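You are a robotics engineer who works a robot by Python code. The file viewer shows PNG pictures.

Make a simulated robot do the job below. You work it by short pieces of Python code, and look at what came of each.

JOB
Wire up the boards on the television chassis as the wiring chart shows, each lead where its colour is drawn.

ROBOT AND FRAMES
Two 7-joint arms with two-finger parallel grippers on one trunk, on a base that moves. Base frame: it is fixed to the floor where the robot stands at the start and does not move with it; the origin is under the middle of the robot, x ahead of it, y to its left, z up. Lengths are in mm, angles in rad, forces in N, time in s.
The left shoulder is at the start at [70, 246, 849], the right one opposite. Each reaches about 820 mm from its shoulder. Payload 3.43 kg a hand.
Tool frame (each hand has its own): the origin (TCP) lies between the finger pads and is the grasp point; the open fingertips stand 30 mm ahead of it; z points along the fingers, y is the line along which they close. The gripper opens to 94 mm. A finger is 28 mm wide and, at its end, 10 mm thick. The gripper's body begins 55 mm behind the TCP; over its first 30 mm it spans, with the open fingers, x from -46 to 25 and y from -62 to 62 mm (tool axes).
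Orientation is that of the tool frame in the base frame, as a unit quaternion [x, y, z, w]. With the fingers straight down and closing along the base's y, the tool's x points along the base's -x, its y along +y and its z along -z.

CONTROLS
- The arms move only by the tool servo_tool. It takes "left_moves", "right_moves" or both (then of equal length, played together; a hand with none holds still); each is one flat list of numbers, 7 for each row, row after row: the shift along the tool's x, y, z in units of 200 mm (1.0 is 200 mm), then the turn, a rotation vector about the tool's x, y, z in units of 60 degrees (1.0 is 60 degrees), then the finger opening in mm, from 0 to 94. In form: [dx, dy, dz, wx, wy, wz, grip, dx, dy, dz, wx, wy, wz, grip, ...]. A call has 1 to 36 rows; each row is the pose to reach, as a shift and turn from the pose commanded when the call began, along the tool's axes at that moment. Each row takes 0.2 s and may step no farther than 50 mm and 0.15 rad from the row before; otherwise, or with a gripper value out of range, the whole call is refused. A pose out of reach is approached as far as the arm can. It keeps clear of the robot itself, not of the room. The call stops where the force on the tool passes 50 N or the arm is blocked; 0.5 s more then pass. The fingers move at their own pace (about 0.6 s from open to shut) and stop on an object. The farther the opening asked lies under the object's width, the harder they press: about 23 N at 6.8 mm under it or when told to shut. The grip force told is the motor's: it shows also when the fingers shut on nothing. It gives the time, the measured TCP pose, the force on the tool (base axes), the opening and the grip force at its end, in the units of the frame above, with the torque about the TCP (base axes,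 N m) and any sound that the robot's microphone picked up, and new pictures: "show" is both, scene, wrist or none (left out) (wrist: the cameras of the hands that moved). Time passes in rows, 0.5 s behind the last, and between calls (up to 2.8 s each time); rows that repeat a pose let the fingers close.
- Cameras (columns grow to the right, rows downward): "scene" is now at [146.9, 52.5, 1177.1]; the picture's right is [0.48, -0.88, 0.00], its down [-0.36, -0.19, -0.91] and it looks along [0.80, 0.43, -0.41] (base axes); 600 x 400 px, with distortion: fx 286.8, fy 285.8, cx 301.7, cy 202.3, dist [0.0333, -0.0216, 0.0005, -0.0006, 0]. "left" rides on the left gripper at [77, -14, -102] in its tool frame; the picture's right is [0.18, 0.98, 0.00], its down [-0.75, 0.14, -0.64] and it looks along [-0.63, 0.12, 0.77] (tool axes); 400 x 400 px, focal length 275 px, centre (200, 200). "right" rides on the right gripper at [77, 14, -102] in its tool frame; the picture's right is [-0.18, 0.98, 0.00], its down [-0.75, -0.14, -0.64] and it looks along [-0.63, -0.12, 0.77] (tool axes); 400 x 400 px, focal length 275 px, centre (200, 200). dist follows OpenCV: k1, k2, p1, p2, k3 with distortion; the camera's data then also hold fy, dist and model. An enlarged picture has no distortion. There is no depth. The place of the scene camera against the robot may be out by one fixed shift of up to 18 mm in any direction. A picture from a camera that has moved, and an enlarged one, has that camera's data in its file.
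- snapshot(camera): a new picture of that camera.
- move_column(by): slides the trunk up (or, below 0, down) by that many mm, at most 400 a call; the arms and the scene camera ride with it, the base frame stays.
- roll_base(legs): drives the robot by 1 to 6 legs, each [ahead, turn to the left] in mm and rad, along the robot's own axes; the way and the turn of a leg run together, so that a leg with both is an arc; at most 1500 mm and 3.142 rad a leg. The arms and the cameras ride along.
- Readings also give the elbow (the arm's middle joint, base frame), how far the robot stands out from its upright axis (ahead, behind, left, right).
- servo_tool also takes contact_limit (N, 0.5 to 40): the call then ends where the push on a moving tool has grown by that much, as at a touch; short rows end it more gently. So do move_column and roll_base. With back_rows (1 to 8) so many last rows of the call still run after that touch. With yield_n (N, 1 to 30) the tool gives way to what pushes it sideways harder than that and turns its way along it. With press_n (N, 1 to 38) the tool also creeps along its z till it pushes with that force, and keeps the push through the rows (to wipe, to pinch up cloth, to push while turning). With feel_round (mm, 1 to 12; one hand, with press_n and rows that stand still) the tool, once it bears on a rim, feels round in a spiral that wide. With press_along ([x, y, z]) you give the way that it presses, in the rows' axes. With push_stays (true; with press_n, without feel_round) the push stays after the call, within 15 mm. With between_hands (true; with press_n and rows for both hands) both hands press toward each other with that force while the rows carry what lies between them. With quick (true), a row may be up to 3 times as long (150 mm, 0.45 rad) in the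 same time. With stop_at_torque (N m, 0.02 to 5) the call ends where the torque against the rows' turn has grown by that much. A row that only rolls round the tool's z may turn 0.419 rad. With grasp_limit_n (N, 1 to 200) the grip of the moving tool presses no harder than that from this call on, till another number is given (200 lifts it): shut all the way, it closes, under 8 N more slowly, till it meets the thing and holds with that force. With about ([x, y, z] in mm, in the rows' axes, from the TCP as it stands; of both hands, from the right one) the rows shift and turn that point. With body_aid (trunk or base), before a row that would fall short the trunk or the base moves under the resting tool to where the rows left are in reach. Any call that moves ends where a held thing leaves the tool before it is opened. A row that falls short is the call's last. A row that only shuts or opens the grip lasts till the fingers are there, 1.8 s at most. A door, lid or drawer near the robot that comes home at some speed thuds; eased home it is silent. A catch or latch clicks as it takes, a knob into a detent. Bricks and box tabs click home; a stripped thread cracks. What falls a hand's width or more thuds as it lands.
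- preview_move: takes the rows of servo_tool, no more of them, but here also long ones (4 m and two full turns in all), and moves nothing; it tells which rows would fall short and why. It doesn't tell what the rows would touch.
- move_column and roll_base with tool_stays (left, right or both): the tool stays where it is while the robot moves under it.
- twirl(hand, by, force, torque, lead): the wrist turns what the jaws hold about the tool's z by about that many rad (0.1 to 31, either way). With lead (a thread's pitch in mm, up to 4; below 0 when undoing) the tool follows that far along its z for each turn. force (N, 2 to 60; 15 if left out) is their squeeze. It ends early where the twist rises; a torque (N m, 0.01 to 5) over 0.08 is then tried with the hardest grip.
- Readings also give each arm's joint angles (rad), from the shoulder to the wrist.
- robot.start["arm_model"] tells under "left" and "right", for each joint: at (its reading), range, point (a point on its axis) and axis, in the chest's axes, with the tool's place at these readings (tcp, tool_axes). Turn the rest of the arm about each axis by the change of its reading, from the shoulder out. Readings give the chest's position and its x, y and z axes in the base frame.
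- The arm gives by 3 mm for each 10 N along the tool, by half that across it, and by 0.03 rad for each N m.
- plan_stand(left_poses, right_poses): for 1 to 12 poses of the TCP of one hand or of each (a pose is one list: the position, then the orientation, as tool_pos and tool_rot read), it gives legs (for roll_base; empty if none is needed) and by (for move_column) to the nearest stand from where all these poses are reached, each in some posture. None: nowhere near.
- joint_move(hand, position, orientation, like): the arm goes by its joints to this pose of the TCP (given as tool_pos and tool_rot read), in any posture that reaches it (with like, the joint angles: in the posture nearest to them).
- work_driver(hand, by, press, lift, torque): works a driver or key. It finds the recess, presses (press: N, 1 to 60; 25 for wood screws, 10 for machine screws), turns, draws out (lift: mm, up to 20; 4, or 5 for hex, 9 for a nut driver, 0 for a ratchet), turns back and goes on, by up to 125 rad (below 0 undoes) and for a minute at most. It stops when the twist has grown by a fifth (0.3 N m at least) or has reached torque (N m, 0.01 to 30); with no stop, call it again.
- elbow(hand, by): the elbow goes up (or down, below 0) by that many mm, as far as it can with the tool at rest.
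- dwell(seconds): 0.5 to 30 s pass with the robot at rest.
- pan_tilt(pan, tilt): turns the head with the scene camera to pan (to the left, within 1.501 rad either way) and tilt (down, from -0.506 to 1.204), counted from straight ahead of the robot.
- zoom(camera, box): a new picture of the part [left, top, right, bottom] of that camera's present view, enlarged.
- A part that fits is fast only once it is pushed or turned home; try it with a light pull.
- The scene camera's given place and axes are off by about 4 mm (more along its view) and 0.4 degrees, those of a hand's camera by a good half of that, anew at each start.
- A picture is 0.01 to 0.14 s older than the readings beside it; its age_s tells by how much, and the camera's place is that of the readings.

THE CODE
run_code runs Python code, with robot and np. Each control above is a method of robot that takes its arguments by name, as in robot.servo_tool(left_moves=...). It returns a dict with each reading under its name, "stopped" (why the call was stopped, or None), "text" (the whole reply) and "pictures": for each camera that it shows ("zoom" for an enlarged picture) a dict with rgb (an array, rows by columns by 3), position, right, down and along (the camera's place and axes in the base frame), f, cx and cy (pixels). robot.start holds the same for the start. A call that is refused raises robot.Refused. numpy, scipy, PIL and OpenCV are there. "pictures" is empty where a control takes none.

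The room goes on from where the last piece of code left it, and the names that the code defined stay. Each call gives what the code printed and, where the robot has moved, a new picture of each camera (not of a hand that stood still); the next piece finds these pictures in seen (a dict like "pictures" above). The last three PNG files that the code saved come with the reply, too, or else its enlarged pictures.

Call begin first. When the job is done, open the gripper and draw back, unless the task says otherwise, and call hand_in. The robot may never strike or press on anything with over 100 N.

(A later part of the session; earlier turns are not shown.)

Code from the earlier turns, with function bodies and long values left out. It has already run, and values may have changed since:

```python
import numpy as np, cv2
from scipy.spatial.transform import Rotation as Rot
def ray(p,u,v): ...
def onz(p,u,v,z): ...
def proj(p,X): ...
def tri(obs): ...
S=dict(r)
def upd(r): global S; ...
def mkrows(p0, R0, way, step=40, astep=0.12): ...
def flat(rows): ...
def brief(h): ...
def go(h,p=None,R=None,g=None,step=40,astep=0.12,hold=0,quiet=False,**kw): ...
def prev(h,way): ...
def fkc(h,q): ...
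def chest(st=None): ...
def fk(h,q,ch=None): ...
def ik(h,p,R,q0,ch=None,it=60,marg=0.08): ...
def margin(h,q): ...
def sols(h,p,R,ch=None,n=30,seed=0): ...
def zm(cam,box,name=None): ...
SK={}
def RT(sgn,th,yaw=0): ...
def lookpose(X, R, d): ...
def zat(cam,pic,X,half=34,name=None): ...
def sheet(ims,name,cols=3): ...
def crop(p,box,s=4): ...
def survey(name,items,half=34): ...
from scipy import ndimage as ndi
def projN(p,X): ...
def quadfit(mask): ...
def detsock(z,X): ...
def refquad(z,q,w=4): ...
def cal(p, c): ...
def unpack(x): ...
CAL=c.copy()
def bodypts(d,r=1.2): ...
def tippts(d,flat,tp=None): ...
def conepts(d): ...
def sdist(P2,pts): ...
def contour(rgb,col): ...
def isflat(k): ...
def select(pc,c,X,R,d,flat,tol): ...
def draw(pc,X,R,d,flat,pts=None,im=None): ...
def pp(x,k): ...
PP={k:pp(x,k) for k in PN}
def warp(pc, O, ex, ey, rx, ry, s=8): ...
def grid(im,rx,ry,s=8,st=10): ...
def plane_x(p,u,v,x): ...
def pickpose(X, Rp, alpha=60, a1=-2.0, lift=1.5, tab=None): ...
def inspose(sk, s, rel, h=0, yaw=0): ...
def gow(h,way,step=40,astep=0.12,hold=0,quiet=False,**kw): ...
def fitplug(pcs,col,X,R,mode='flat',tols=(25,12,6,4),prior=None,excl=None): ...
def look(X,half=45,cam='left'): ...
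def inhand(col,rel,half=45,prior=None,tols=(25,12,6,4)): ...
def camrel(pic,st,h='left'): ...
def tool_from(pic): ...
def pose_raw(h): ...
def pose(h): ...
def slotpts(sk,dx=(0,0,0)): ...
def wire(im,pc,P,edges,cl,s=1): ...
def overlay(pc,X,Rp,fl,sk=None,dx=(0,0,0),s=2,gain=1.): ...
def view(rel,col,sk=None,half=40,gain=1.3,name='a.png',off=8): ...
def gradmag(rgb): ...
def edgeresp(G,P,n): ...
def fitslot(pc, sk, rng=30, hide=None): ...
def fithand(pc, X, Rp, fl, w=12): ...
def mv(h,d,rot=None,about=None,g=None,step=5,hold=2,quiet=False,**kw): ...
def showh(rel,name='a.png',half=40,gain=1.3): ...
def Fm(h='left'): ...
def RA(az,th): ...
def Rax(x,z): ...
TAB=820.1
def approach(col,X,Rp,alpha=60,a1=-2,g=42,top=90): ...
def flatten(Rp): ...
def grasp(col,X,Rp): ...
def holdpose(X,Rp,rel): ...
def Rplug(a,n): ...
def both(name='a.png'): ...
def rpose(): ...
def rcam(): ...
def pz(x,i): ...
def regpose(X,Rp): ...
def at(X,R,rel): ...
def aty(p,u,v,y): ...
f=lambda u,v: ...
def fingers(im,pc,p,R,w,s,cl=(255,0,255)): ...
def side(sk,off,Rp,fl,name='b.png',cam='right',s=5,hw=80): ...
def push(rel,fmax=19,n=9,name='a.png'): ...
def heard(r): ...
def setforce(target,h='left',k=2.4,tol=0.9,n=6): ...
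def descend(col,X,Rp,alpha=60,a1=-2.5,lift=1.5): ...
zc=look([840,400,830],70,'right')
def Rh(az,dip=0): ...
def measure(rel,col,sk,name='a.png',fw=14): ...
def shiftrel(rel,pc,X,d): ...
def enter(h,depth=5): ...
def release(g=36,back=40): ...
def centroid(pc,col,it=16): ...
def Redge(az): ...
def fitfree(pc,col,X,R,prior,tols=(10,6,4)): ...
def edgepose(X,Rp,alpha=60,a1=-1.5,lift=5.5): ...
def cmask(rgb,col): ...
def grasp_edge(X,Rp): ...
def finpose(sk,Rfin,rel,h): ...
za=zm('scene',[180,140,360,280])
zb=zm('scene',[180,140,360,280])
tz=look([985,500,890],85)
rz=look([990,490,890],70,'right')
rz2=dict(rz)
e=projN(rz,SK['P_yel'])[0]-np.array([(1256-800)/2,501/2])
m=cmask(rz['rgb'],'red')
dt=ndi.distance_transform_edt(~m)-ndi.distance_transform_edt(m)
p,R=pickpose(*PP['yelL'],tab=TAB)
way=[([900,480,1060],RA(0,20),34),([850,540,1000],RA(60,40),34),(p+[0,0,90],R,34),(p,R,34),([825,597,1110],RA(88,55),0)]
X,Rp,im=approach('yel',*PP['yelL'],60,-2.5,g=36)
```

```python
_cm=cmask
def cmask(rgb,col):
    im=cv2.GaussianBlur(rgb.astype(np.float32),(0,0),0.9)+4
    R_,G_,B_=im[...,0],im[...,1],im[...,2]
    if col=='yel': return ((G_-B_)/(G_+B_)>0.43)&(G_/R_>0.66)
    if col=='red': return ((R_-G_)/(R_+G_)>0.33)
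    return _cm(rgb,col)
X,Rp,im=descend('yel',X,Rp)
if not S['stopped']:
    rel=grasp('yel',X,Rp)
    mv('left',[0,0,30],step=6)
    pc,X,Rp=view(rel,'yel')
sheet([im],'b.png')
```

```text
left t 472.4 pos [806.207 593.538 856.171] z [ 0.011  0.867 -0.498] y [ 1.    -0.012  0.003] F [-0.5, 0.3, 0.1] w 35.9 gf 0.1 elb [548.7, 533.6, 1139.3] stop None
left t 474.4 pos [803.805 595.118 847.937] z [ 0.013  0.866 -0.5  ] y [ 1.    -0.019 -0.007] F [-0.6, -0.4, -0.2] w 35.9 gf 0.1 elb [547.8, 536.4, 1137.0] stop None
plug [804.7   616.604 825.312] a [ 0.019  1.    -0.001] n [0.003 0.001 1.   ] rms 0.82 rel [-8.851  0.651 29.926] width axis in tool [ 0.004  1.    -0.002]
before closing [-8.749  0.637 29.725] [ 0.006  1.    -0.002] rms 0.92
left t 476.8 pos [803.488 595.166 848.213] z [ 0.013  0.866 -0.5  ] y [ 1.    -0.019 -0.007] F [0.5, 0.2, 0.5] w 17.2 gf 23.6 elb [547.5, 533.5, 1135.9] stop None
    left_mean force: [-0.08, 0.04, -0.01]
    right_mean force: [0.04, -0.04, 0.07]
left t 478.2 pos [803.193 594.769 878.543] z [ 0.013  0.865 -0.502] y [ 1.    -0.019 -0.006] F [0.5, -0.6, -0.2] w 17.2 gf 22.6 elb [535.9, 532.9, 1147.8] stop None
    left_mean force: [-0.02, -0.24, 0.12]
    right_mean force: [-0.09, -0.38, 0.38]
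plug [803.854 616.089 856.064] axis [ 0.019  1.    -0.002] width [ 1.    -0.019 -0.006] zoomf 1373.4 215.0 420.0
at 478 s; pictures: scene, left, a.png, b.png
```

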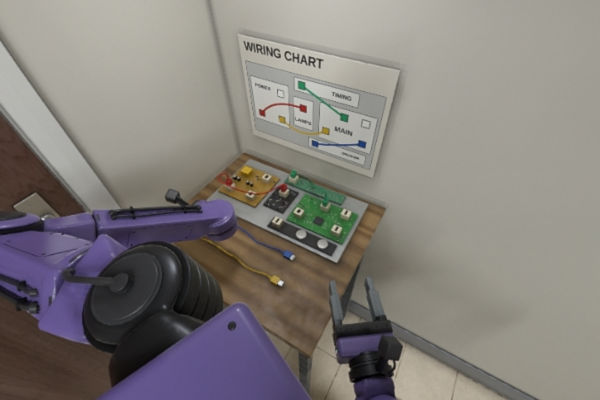

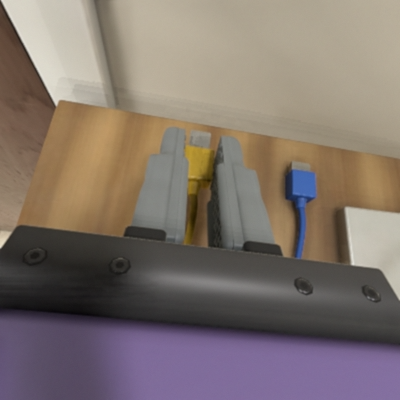

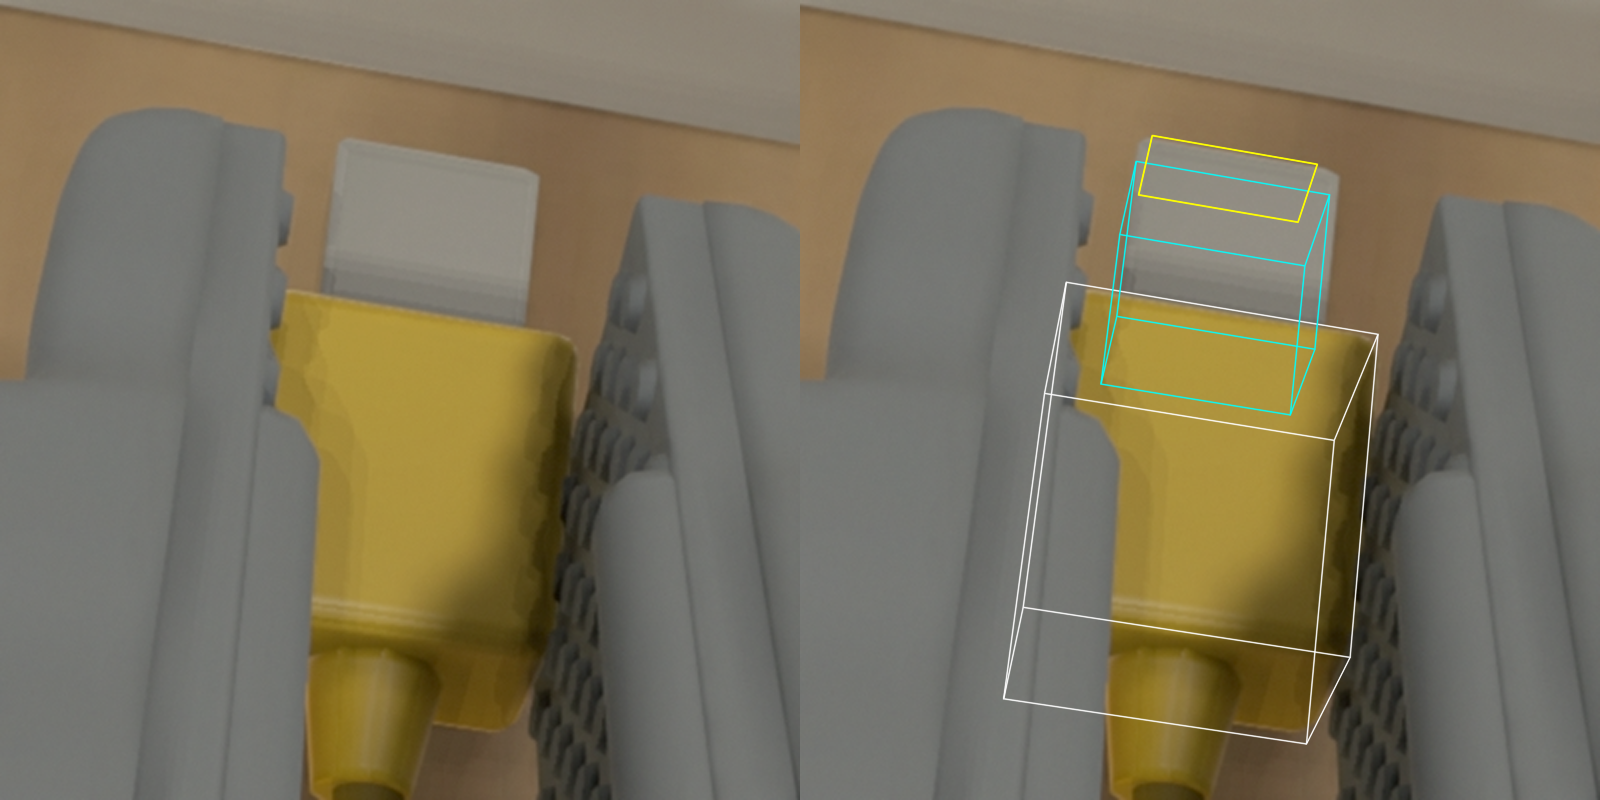

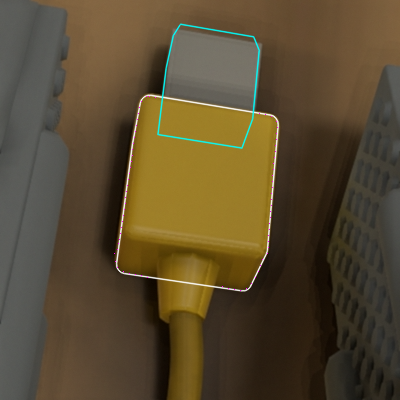

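```python
rel=(np.array([-7.3,0.5,27.5]),rel[1])
W0=[at([825,612,950],RA(88,58),rel),at([835,610,1060],RA(88,55),rel)]
W=[at([855,570,1060],RA(60,45),rel),at([885,520,1045],RA(0,30),rel),at([915,500,1015],RA(-45,15),rel),at([955,492,975],RA(-90,0),rel),at([987,495,925],RA(-90,-30),rel)]
t=prev('left',[(a,b,0) for a,b in W0+W])['text'];print(t);assert 'every' in t
gow('left',W0,step=8,hold=2);print(S['left_joint angles'])
za=zm('scene',[150,160,330,300])
gow('left',W[:2],step=12,astep=0.07,hold=1);print(S['left_joint angles'])
zb=zm('scene',[150,160,330,300])
gow('left',W[2:4],step=12,astep=0.07,hold=1);print(S['left_joint angles'])
zc=zm('scene',[150,160,330,300]);sheet([za,zb,zc],'a.png')
```

```text
left hand would fall short: row 4 (row 4: joint 2 at its end (1 is at the shoulder); short by 28.0 mm and 0.663 rad; another posture of the arm reaches the last pose; with body_aid the robot looks for a place from which the rows are in reach)
Traceback (most recent call last):
  File "code100", line 5, in <module>
    t=prev('left',[(a,b,0) for a,b in W0+W])['text'];print(t);assert 'every' in t
                                                                     ^^^^^^^^^^^^
AssertionError
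at 478 s; pictures: scene
```

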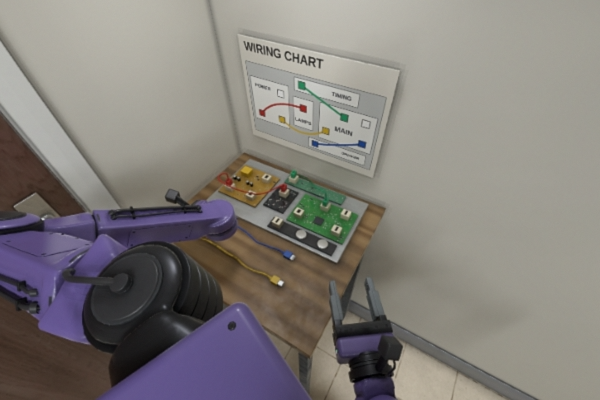

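```python
W=[at([875,565,1055],RA(65,38),rel),at([910,520,1035],RA(0,18),rel),at([930,500,1010],RA(-45,8),rel),at([955,492,975],RA(-90,0),rel),at([987,495,925],RA(-90,-30),rel)]
t=prev('left',[(a,b,0) for a,b in W0+W])['text'];print(t);assert 'every' in t
gow('left',W0,step=8,hold=2);print(S['left_joint angles'])
za=zm('scene',[150,160,330,300])
gow('left',W[:2],step=12,astep=0.07,hold=1);print(S['left_joint angles'])
zb=zm('scene',[150,160,330,300])
gow('left',W[2:4],step=12,astep=0.07,hold=1);print(S['left_joint angles'])
zc=zm('scene',[150,160,330,300]);sheet([za,zb,zc],'a.png')
```

```text
every row is in reach
left t 484.4 pos [ 834.069  591.859 1081.022] z [ 0.029  0.818 -0.574] y [ 0.999 -0.034  0.003] F [0.0, -0.4, -0.8] w 17.2 gf 23.1 elb [509.0, 531.1, 1188.7] stop None
[1.623, 2.306, 1.51, 2.299, -0.286, 2.363, 0.892]
left t 489.9 pos [ 907.47   521.543 1063.95 ] z [ 0.312 -0.    -0.95 ] y [-0.002 -1.    -0.001] F [0.0, 0.4, -1.0] w 17.2 gf 22.4 elb [528.3, 533.6, 1146.8] stop None
[1.902, 2.264, 1.552, 2.018, 0.827, 1.897, -0.483]
left t 495.1 pos [ 956.296  484.275 1002.25 ] z [-0.002 -0.004 -1.   ] y [-1.    -0.004  0.002] F [0.3, 0.1, -0.2] w 17.2 gf 23.0 elb [623.1, 538.7, 1195.6] stop None
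[1.6, 1.899, 1.529, 1.759, 0.953, 1.895, -1.922]
at 495 s; pictures: scene, right, left, a.png
```

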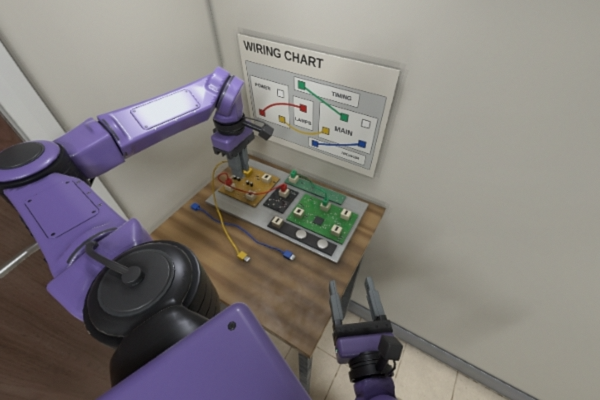

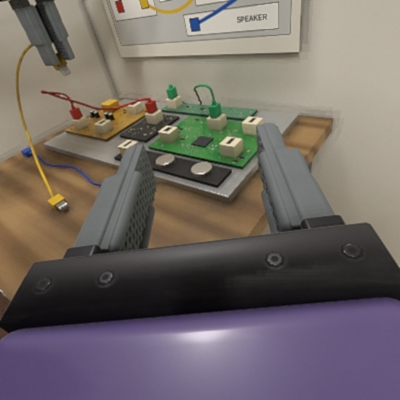

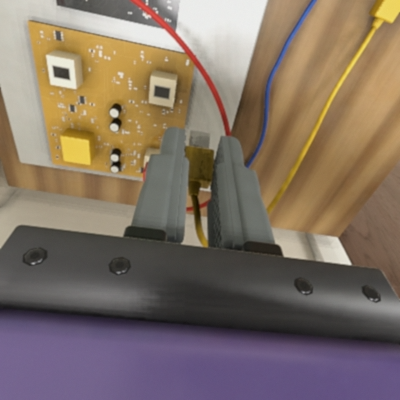

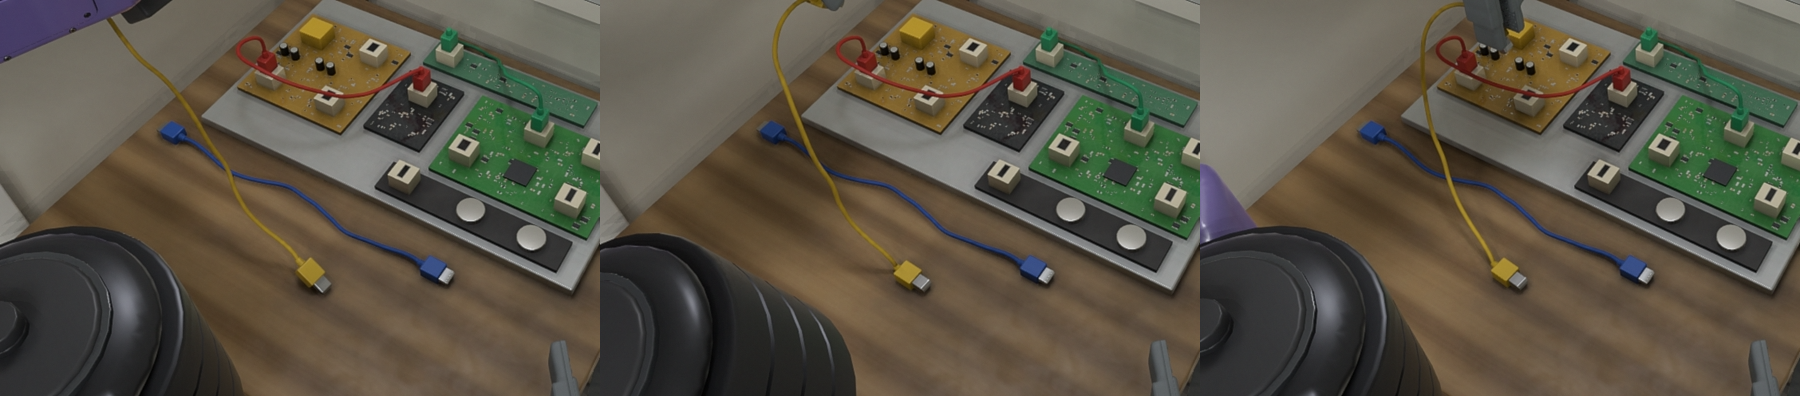

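```python
Rm=Rplug([0,0,-1],[0,-1,0])
pi,Ri=finpose('P_yel',Rm,rel,36)
gow('left',[(pi+[0,0,35],Ri)],step=10,astep=0.05,hold=1,contact_limit=4)
gow('right',[([755,280,925],Rh(45))],step=20,hold=2,contact_limit=8)
go('left',pi,Ri,step=5,hold=3,contact_limit=3)
off,pc,X,Rp=measure(rel,'yel','P_yel')
zr=side('P_yel',off,Rp,False,s=4,hw=100)
```

```text
left t 498.3 pos [987.646 474.865 948.918] z [ 0.002  0.502 -0.865] y [-1.     0.006  0.001] F [0.4, 0.2, -0.3] w 17.2 gf 23.0 elb [693.1, 518.9, 1195.1] stop None
right t 506.4 pos [753.3 279.  924.8] z [0.706 0.708 0.001] y [ 0.708 -0.706 -0.003] F [-0.4, -0.3, 0.1] w 60.3 gf 0.1 elb [589.6, -183.3, 989.9] stop None
left t 508.6 pos [989.283 476.042 916.401] z [-0.002  0.503 -0.864] y [-1.    -0.001  0.002] F [-0.2, 0.4, 0.1] w 17.2 gf 23.3 elb [702.8, 513.0, 1192.8] stop None
slot dx [ 0.8   -0.076  0.043] rms 0.2 tip-slot [ 0.629  1.392 14.368] los [-0.083  0.836 -0.542] axis [-0.002  0.004 -1.   ] width [-1.    -0.001  0.002]
at 509 s; pictures: scene, right, left, a.png, b.png
```

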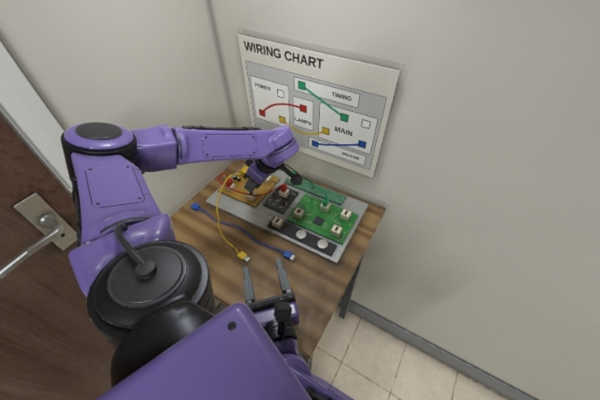

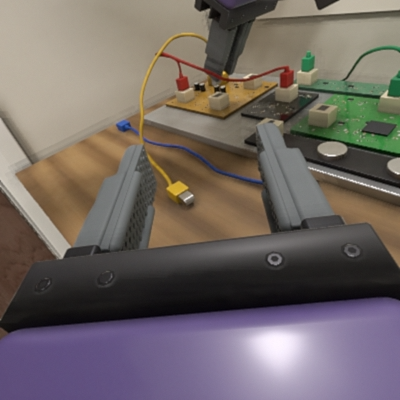

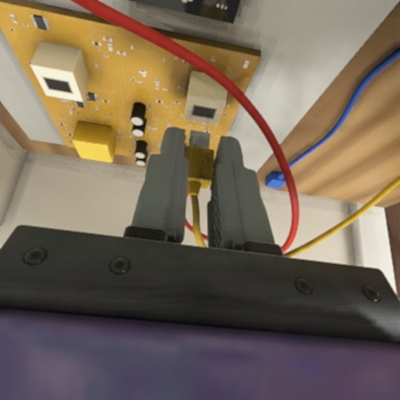

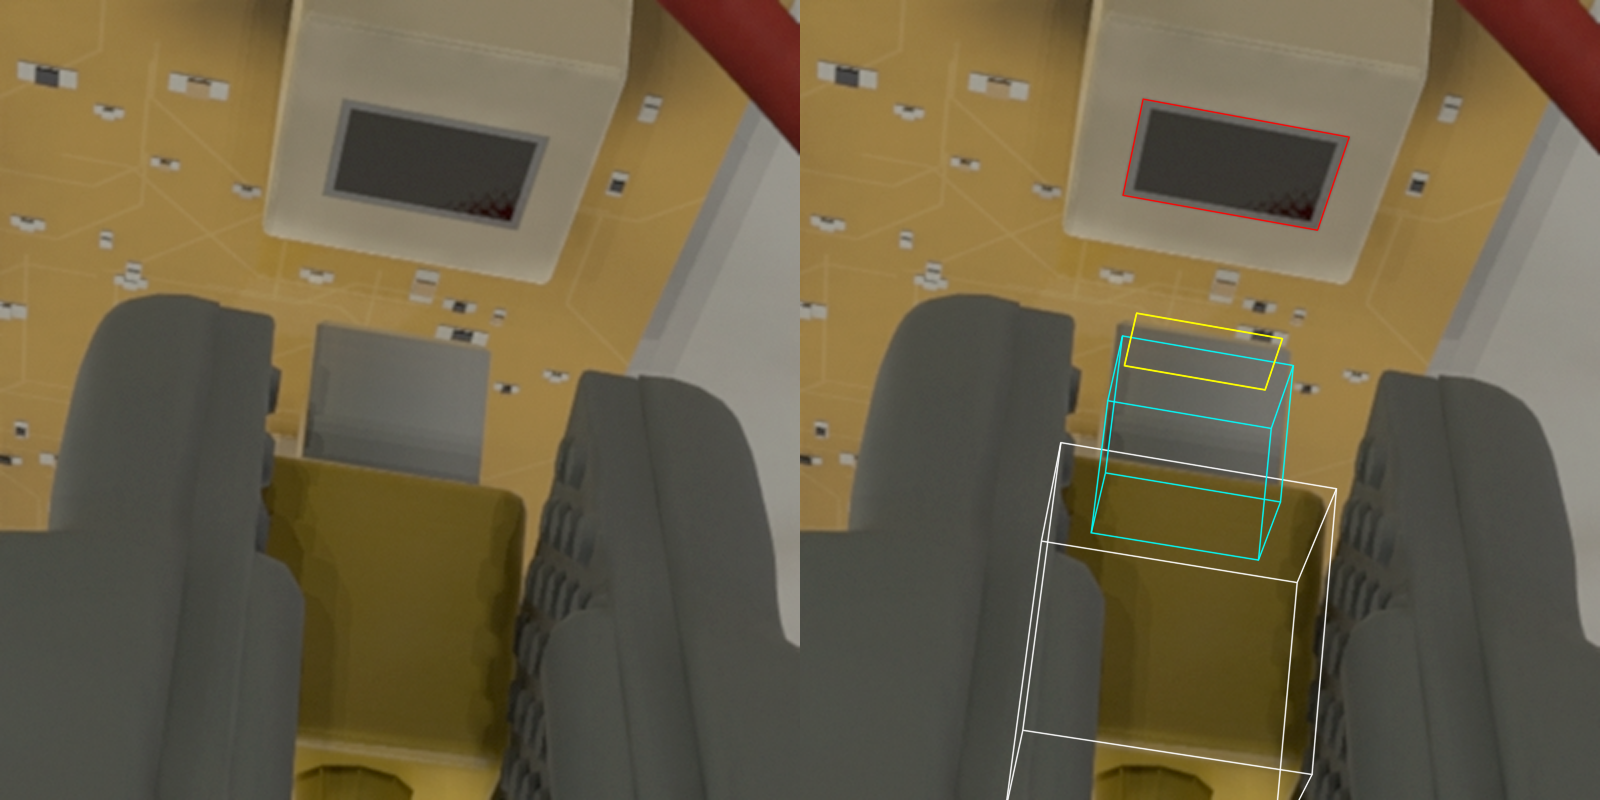

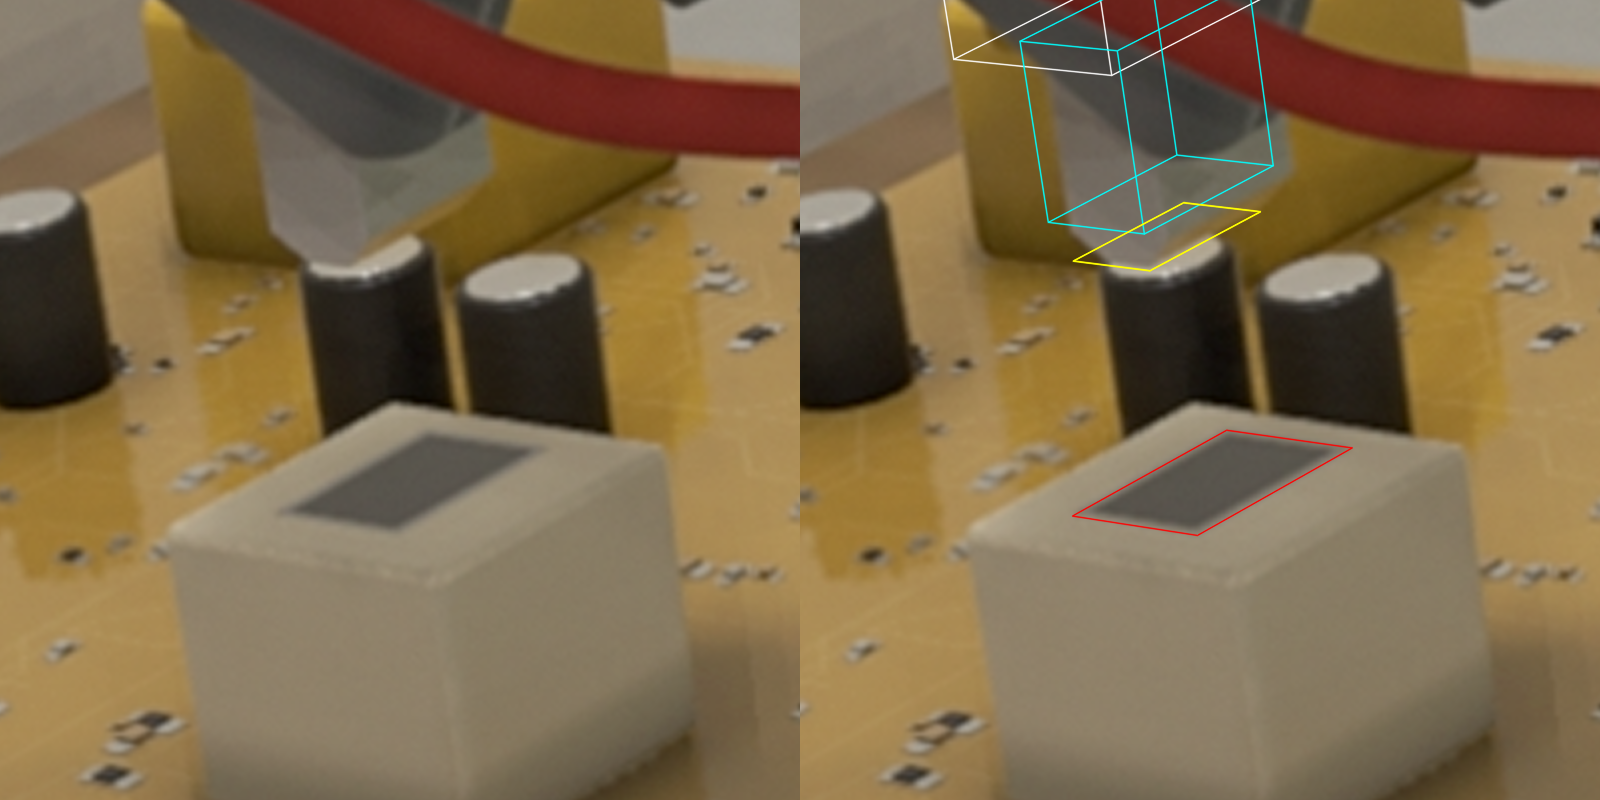

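```python
R=pose('left')[1];rel=(rel[0]+R.inv().apply([0.35,-1.0,0.7]),rel[1])
mv('left',[-1.0,-0.1,-10.3],step=3,contact_limit=3)
off,pc,X,Rp=measure(rel,'yel','P_yel')
zr=side('P_yel',np.array([0,0,4.5]),Rp,False,s=4,hw=100)
```

```text
left t 510.1 pos [986.911 474.519 904.04 ] z [-0.001  0.503 -0.864] y [-1.    -0.001  0.001] F [-0.2, -0.5, -0.3] w 17.2 gf 23.0 elb [707.3, 512.8, 1190.5] stop None
    left_mean force: [0.08, 0.08, -0.52]
    right_mean force: [0.34, -0.1, 0.08]
slot dx [-0.747 -0.423 -2.82 ] rms 0.73 tip-slot [ 0.187 -0.801  5.562] los [-0.081  0.836 -0.542] axis [-0.001  0.003 -1.   ] width [-1.    -0.001  0.001]
at 510 s; pictures: scene, left, a.png, b.png
```

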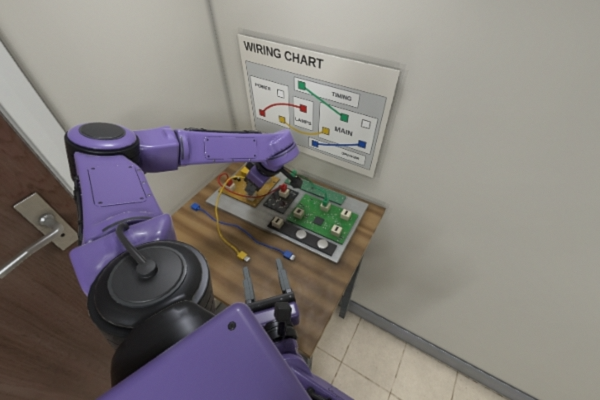

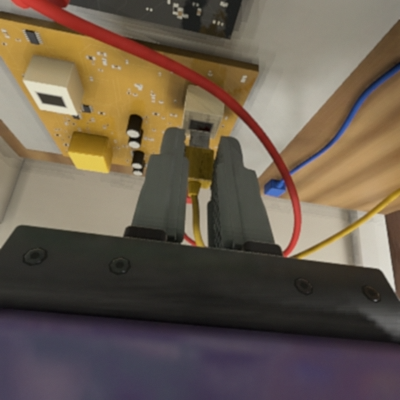

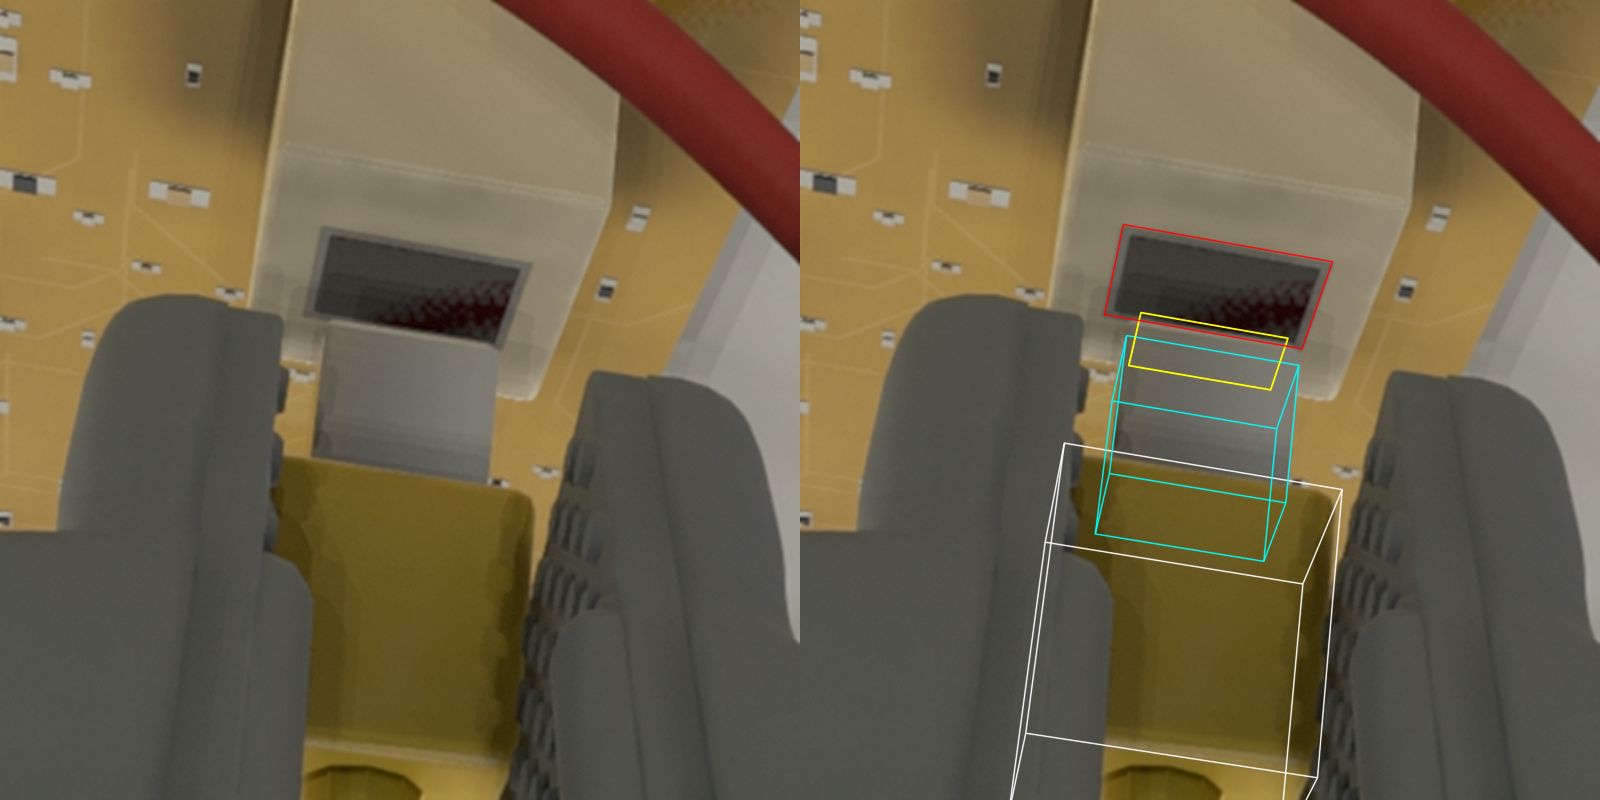

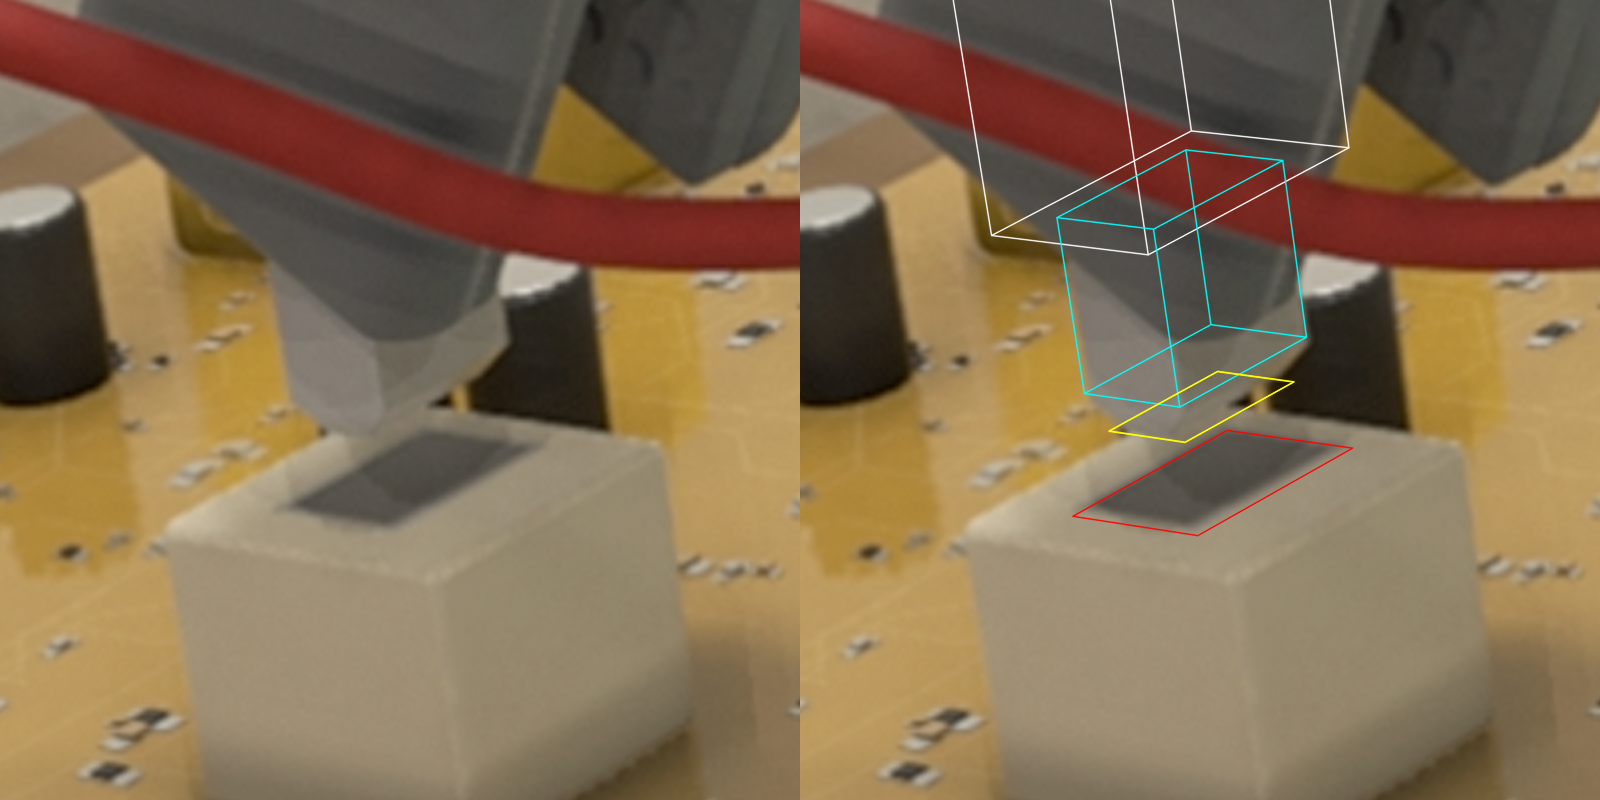

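```python
mv('left',[0,0.3,-1.0])
d=enter(3.5,5.5)
if d>2: push(rel,n=10,fmax=17)
else: showh(rel)
```

```text
left t 510.7 pos [987.078 475.015 903.538] z [-0.002  0.503 -0.865] y [-1.    -0.001  0.001] F [0.4, 0.1, -0.6] w 17.2 gf 22.8 elb [707.3, 512.8, 1190.5] stop None
    left_mean force: [-0.26, -0.1, -0.02]
    right_mean force: [-0.29, 0.21, 0.33]
left t 513.9 pos [988.519 474.944 895.825] z [-0.002  0.503 -0.864] y [-1.    -0.002  0.001] F [0.6, 0.6, 3.6] w 17.2 gf 22.5 elb [709.6, 510.1, 1188.7] stop None
    left_mean force: [0.17, 0.21, 2.88]
    right_mean force: [0.0, -0.03, -0.02]
went 7.7 of 9.0 []
[988.625 474.743 894.09 ] [0.21 0.12 3.32] [0.07, -0.04, 0.01] 17.2 None []
[986.746 475.428 892.787] [-0.16  0.58  6.41] [0.17, -0.02, 0.0] 17.2 None []
[987.784 474.271 891.794] [-0.08  1.05  8.6 ] [0.2, 0.02, 0.01] 17.2 None []
[987.85  474.283 891.507] [-0.02  1.26 11.52] [0.3, -0.05, 0.03] 17.2 None []
[988.184 475.242 886.382] [0.21 0.98 9.49] [0.24, 0.04, 0.02] 17.2 None ['heard: snap']
[987.297 473.862 887.141] [-0.17  1.49 11.89] [0.3, 0.03, -0.01] 17.2 None []
[987.222 474.48  887.53 ] [-0.27  3.07 18.37] [0.44, 0.04, 0.02] 17.2 None []
at 525 s; pictures: scene, right, left, a.png
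```

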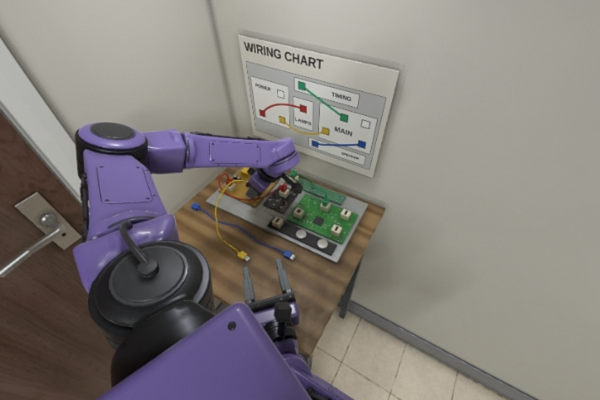

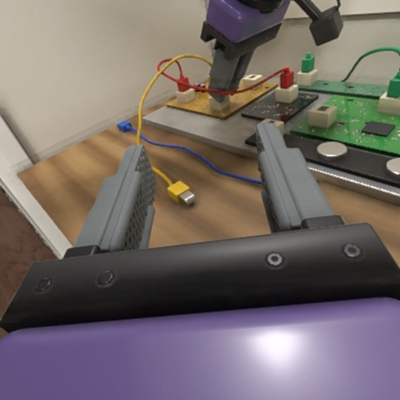

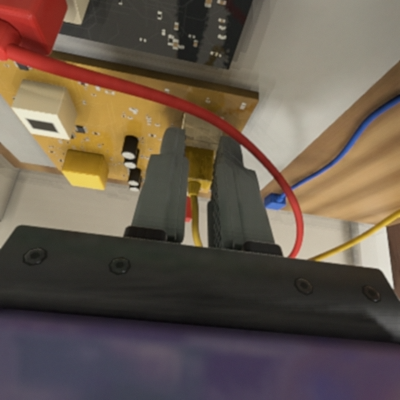

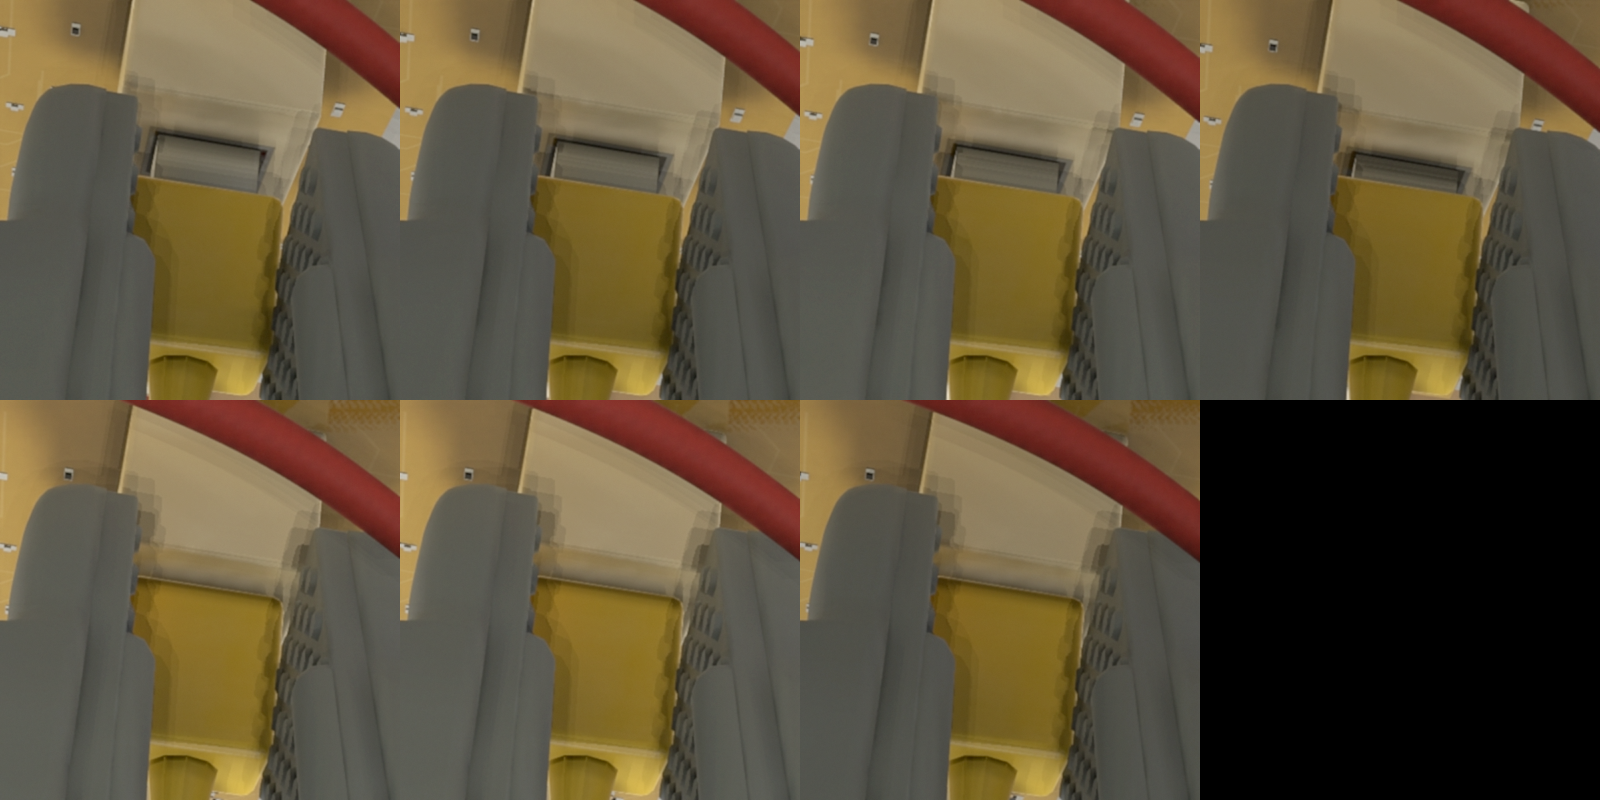

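```python
release(g=28,back=40)
mv('left',[0,-15,60],step=10,contact_limit=4)
zr=side('P_yel',np.array([0,0,-13.]),Rp,False,'b.png',s=4,hw=100)
zB=look([810,385,828],34,'right')
gow('right',[([790,100,960],Rh(35))],step=25)
go('left',[920,420,1040],RA(-90,0),g=36,step=20,astep=0.08)
go('left',[830,400,1000],RA(-90,25),step=20,astep=0.08,hold=2);print(S['left_joint angles'])
pc=look([810,385,828],40)
X0=onz(pc,*centroid(pc,'yel'),827)
X,Rp,ims,x,e=fitplug([pc],'yel',X0,Rot.from_euler('z',180,degrees=True),prior=[20,20,1,.05,.05,.5]);print(X,Rp.as_matrix(),e)
sheet([zB,ims[0],zm('scene',[150,160,330,300])],'a.png')
```

```text
F [0.09 0.64 7.14] []
  F [-0.08 -0.65  0.69] []
  F [-0.87 -1.13 -2.17] []
pull [-0.87 -1.13 -2.17]
  F [-0.74 -0.95  0.01] []
  F [-0.71  0.04  2.96] []
  F [-0.34 -0.1   2.99] []
left t 536.9 pos [988.412 454.359 926.253] z [-0.002  0.502 -0.865] y [-1.    -0.003  0.001] F [-0.3, -1.3, 0.5] w 27.7 gf 0.1 elb [709.1, 511.6, 1193.6] stop None
left t 539.9 pos [987.07  439.795 986.76 ] z [-0.001  0.504 -0.863] y [-1.    -0.003 -0.001] F [-0.3, 0.1, 0.7] w 27.7 gf 0.1 elb [703.8, 514.7, 1196.2] stop None
    left_mean force: [-0.59, 0.37, 0.41]
    right_mean force: [-0.14, 0.29, -0.01]
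right t 542.0 pos [791.4  98.8 961.4] z [ 0.817  0.577 -0.004] y [ 0.577 -0.817  0.002] F [-0.9, -0.4, 0.6] w 60.3 gf 0.0 elb [570.9, -337.5, 1015.7] stop None
left t 544.2 pos [ 921.616  418.943 1040.127] z [ 0.    -0.005 -1.   ] y [-1.     0.002 -0.   ] F [0.9, 0.3, -1.0] w 35.9 gf 0.1 elb [611.6, 541.8, 1182.1] stop None
left t 545.8 pos [828.894 400.147 999.118] z [ 0.004 -0.421 -0.907] y [-1.    -0.003 -0.003] F [-0.4, -0.7, 0.9] w 35.9 gf 0.0 elb [494.1, 528.1, 1148.6] stop None
[1.803, 2.365, 1.389, 2.192, 1.25, 1.874, -1.925]
[813.225 400.512 826.514] [[-0.989 -0.134  0.066]
 [ 0.13  -0.99  -0.053]
 [ 0.073 -0.044  0.996]] 0.8009762253341108
at 546 s; pictures: scene, right, left, b.png, a.png
```

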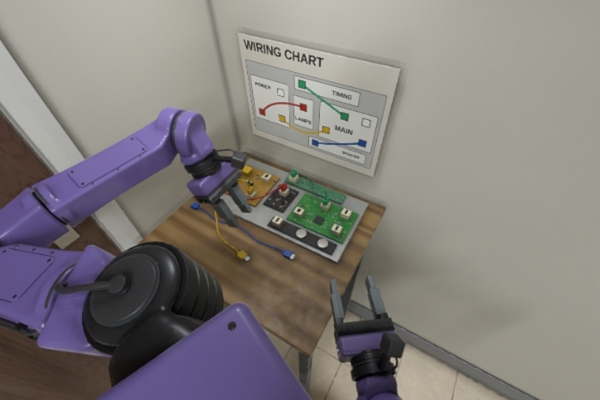

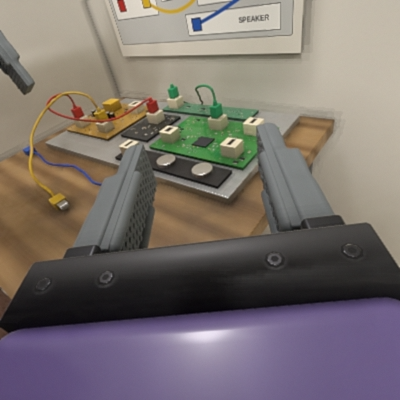

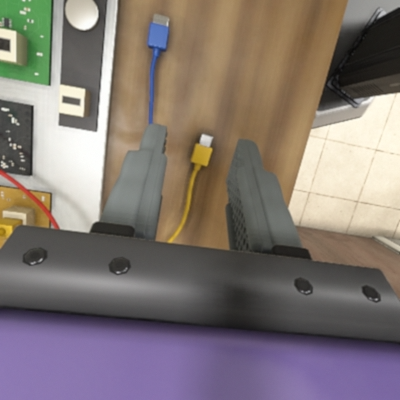

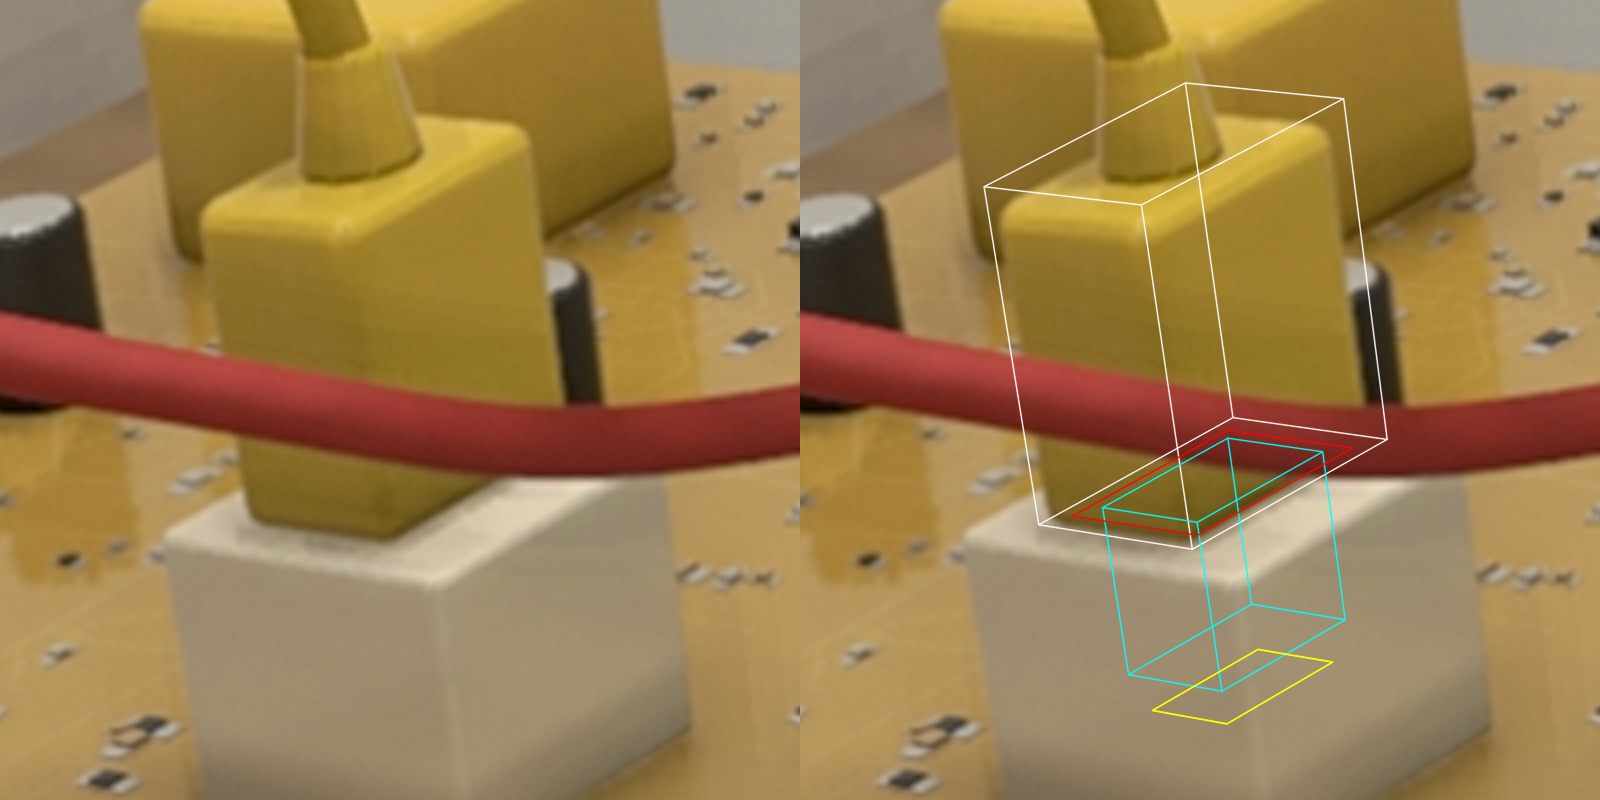

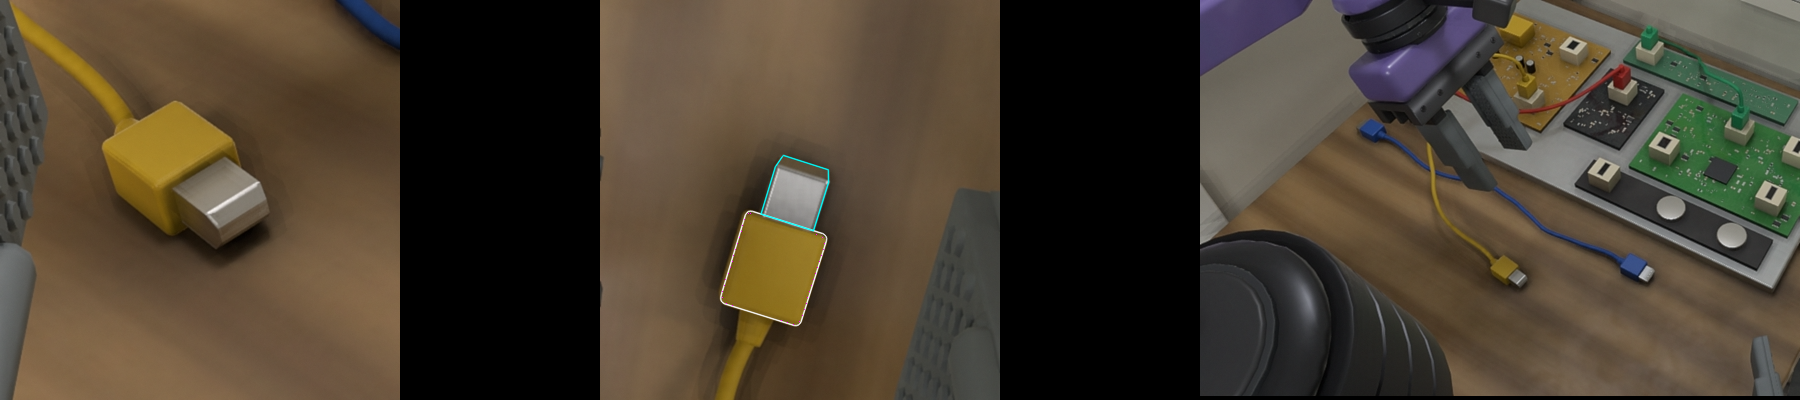

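```python
Rp=flatten(Rp);p,R=pickpose(X,Rp,tab=TAB);pi,Ri=finpose('M_yel',Rm,rel,36)
way=[(p+[0,0,90],R,36),(p,R,36),(p+[10,0,90],R,0),([920,360,1000],RA(-90,15),0),(pi+[0,0,30],Ri,0),(pi-[0,0,26],Ri,0)]
t=prev('left',way)['text'];print(t);assert 'every' in t
X,Rp,im=approach('yel',X,Rp,60,-2.5,g=36)
X,Rp,im2=descend('yel',X,Rp)
zq=look(X,34,'right')
if not S['stopped']:
    rel=grasp('yel',X,Rp)
    mv('left',[0,0,30],step=6)
    pc,X,Rp=view(rel,'yel')
sheet([im,im2,zq],'b.png')
```

```text
every row is in reach
left t 547.9 pos [817.882 422.718 938.381] z [-0.121 -0.856 -0.502] y [-0.991  0.136  0.006] F [-0.5, 0.1, -0.1] w 35.9 gf 0.1 elb [523.8, 527.7, 1120.9] stop None
left t 551.1 pos [815.228 420.381 879.345] z [-0.117 -0.859 -0.498] y [-0.991  0.135 -0.001] F [0.4, 0.0, 0.3] w 35.9 gf 0.1 elb [534.8, 523.6, 1107.4] stop None
plug [812.642 399.408 823.866] a [-0.135 -0.991  0.002] n [0.016 0.    1.   ] rms 1.15 [2.011, 2.262, 0.813, 1.602, 1.646, 1.916, -2.634]
left t 552.8 pos [814.692 421.776 855.73 ] z [-0.118 -0.86  -0.497] y [-0.991  0.136  0.001] F [-0.4, 0.2, 0.0] w 35.9 gf 0.1 elb [540.8, 526.0, 1098.7] stop None
left t 554.8 pos [815.829 421.701 847.988] z [-0.107 -0.858 -0.503] y [-0.992  0.127 -0.006] F [0.4, 0.0, -0.4] w 35.9 gf 0.0 elb [545.1, 524.4, 1097.1] stop None
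plug [813.195 400.345 825.244] a [-0.124 -0.992 -0.001] n [-0.003 -0.     1.   ] rms 0.71 rel [-8.85   0.035 30.033] width axis in tool [0.004 1.    0.001]
before closing [-8.684  0.012 29.66 ] [0.007 1.    0.001] rms 0.58
left t 557.2 pos [816.013 421.909 847.944] z [-0.108 -0.858 -0.502] y [-0.992  0.127 -0.005] F [0.0, 0.0, 1.3] w 17.0 gf 23.0 elb [545.1, 524.4, 1097.1] stop None
    left_mean force: [-0.32, -0.11, 0.42]
    right_mean force: [-0.27, 0.07, -0.06]
left t 558.7 pos [816.872 421.72  877.797] z [-0.106 -0.858 -0.502] y [-0.992  0.126 -0.007] F [1.3, 1.1, -0.5] w 17.0 gf 22.7 elb [532.7, 525.1, 1105.1] stop None
    left_mean force: [-0.2, 0.08, 0.07]
    right_mean force: [0.0, -0.12, 0.07]
plug [813.944 400.632 855.391] axis [-0.126 -0.992  0.   ] width [-0.992  0.126 -0.007] zoomf 1373.4 215.0 420.0
at 559 s; pictures: scene, right, left, a.png, b.png
```

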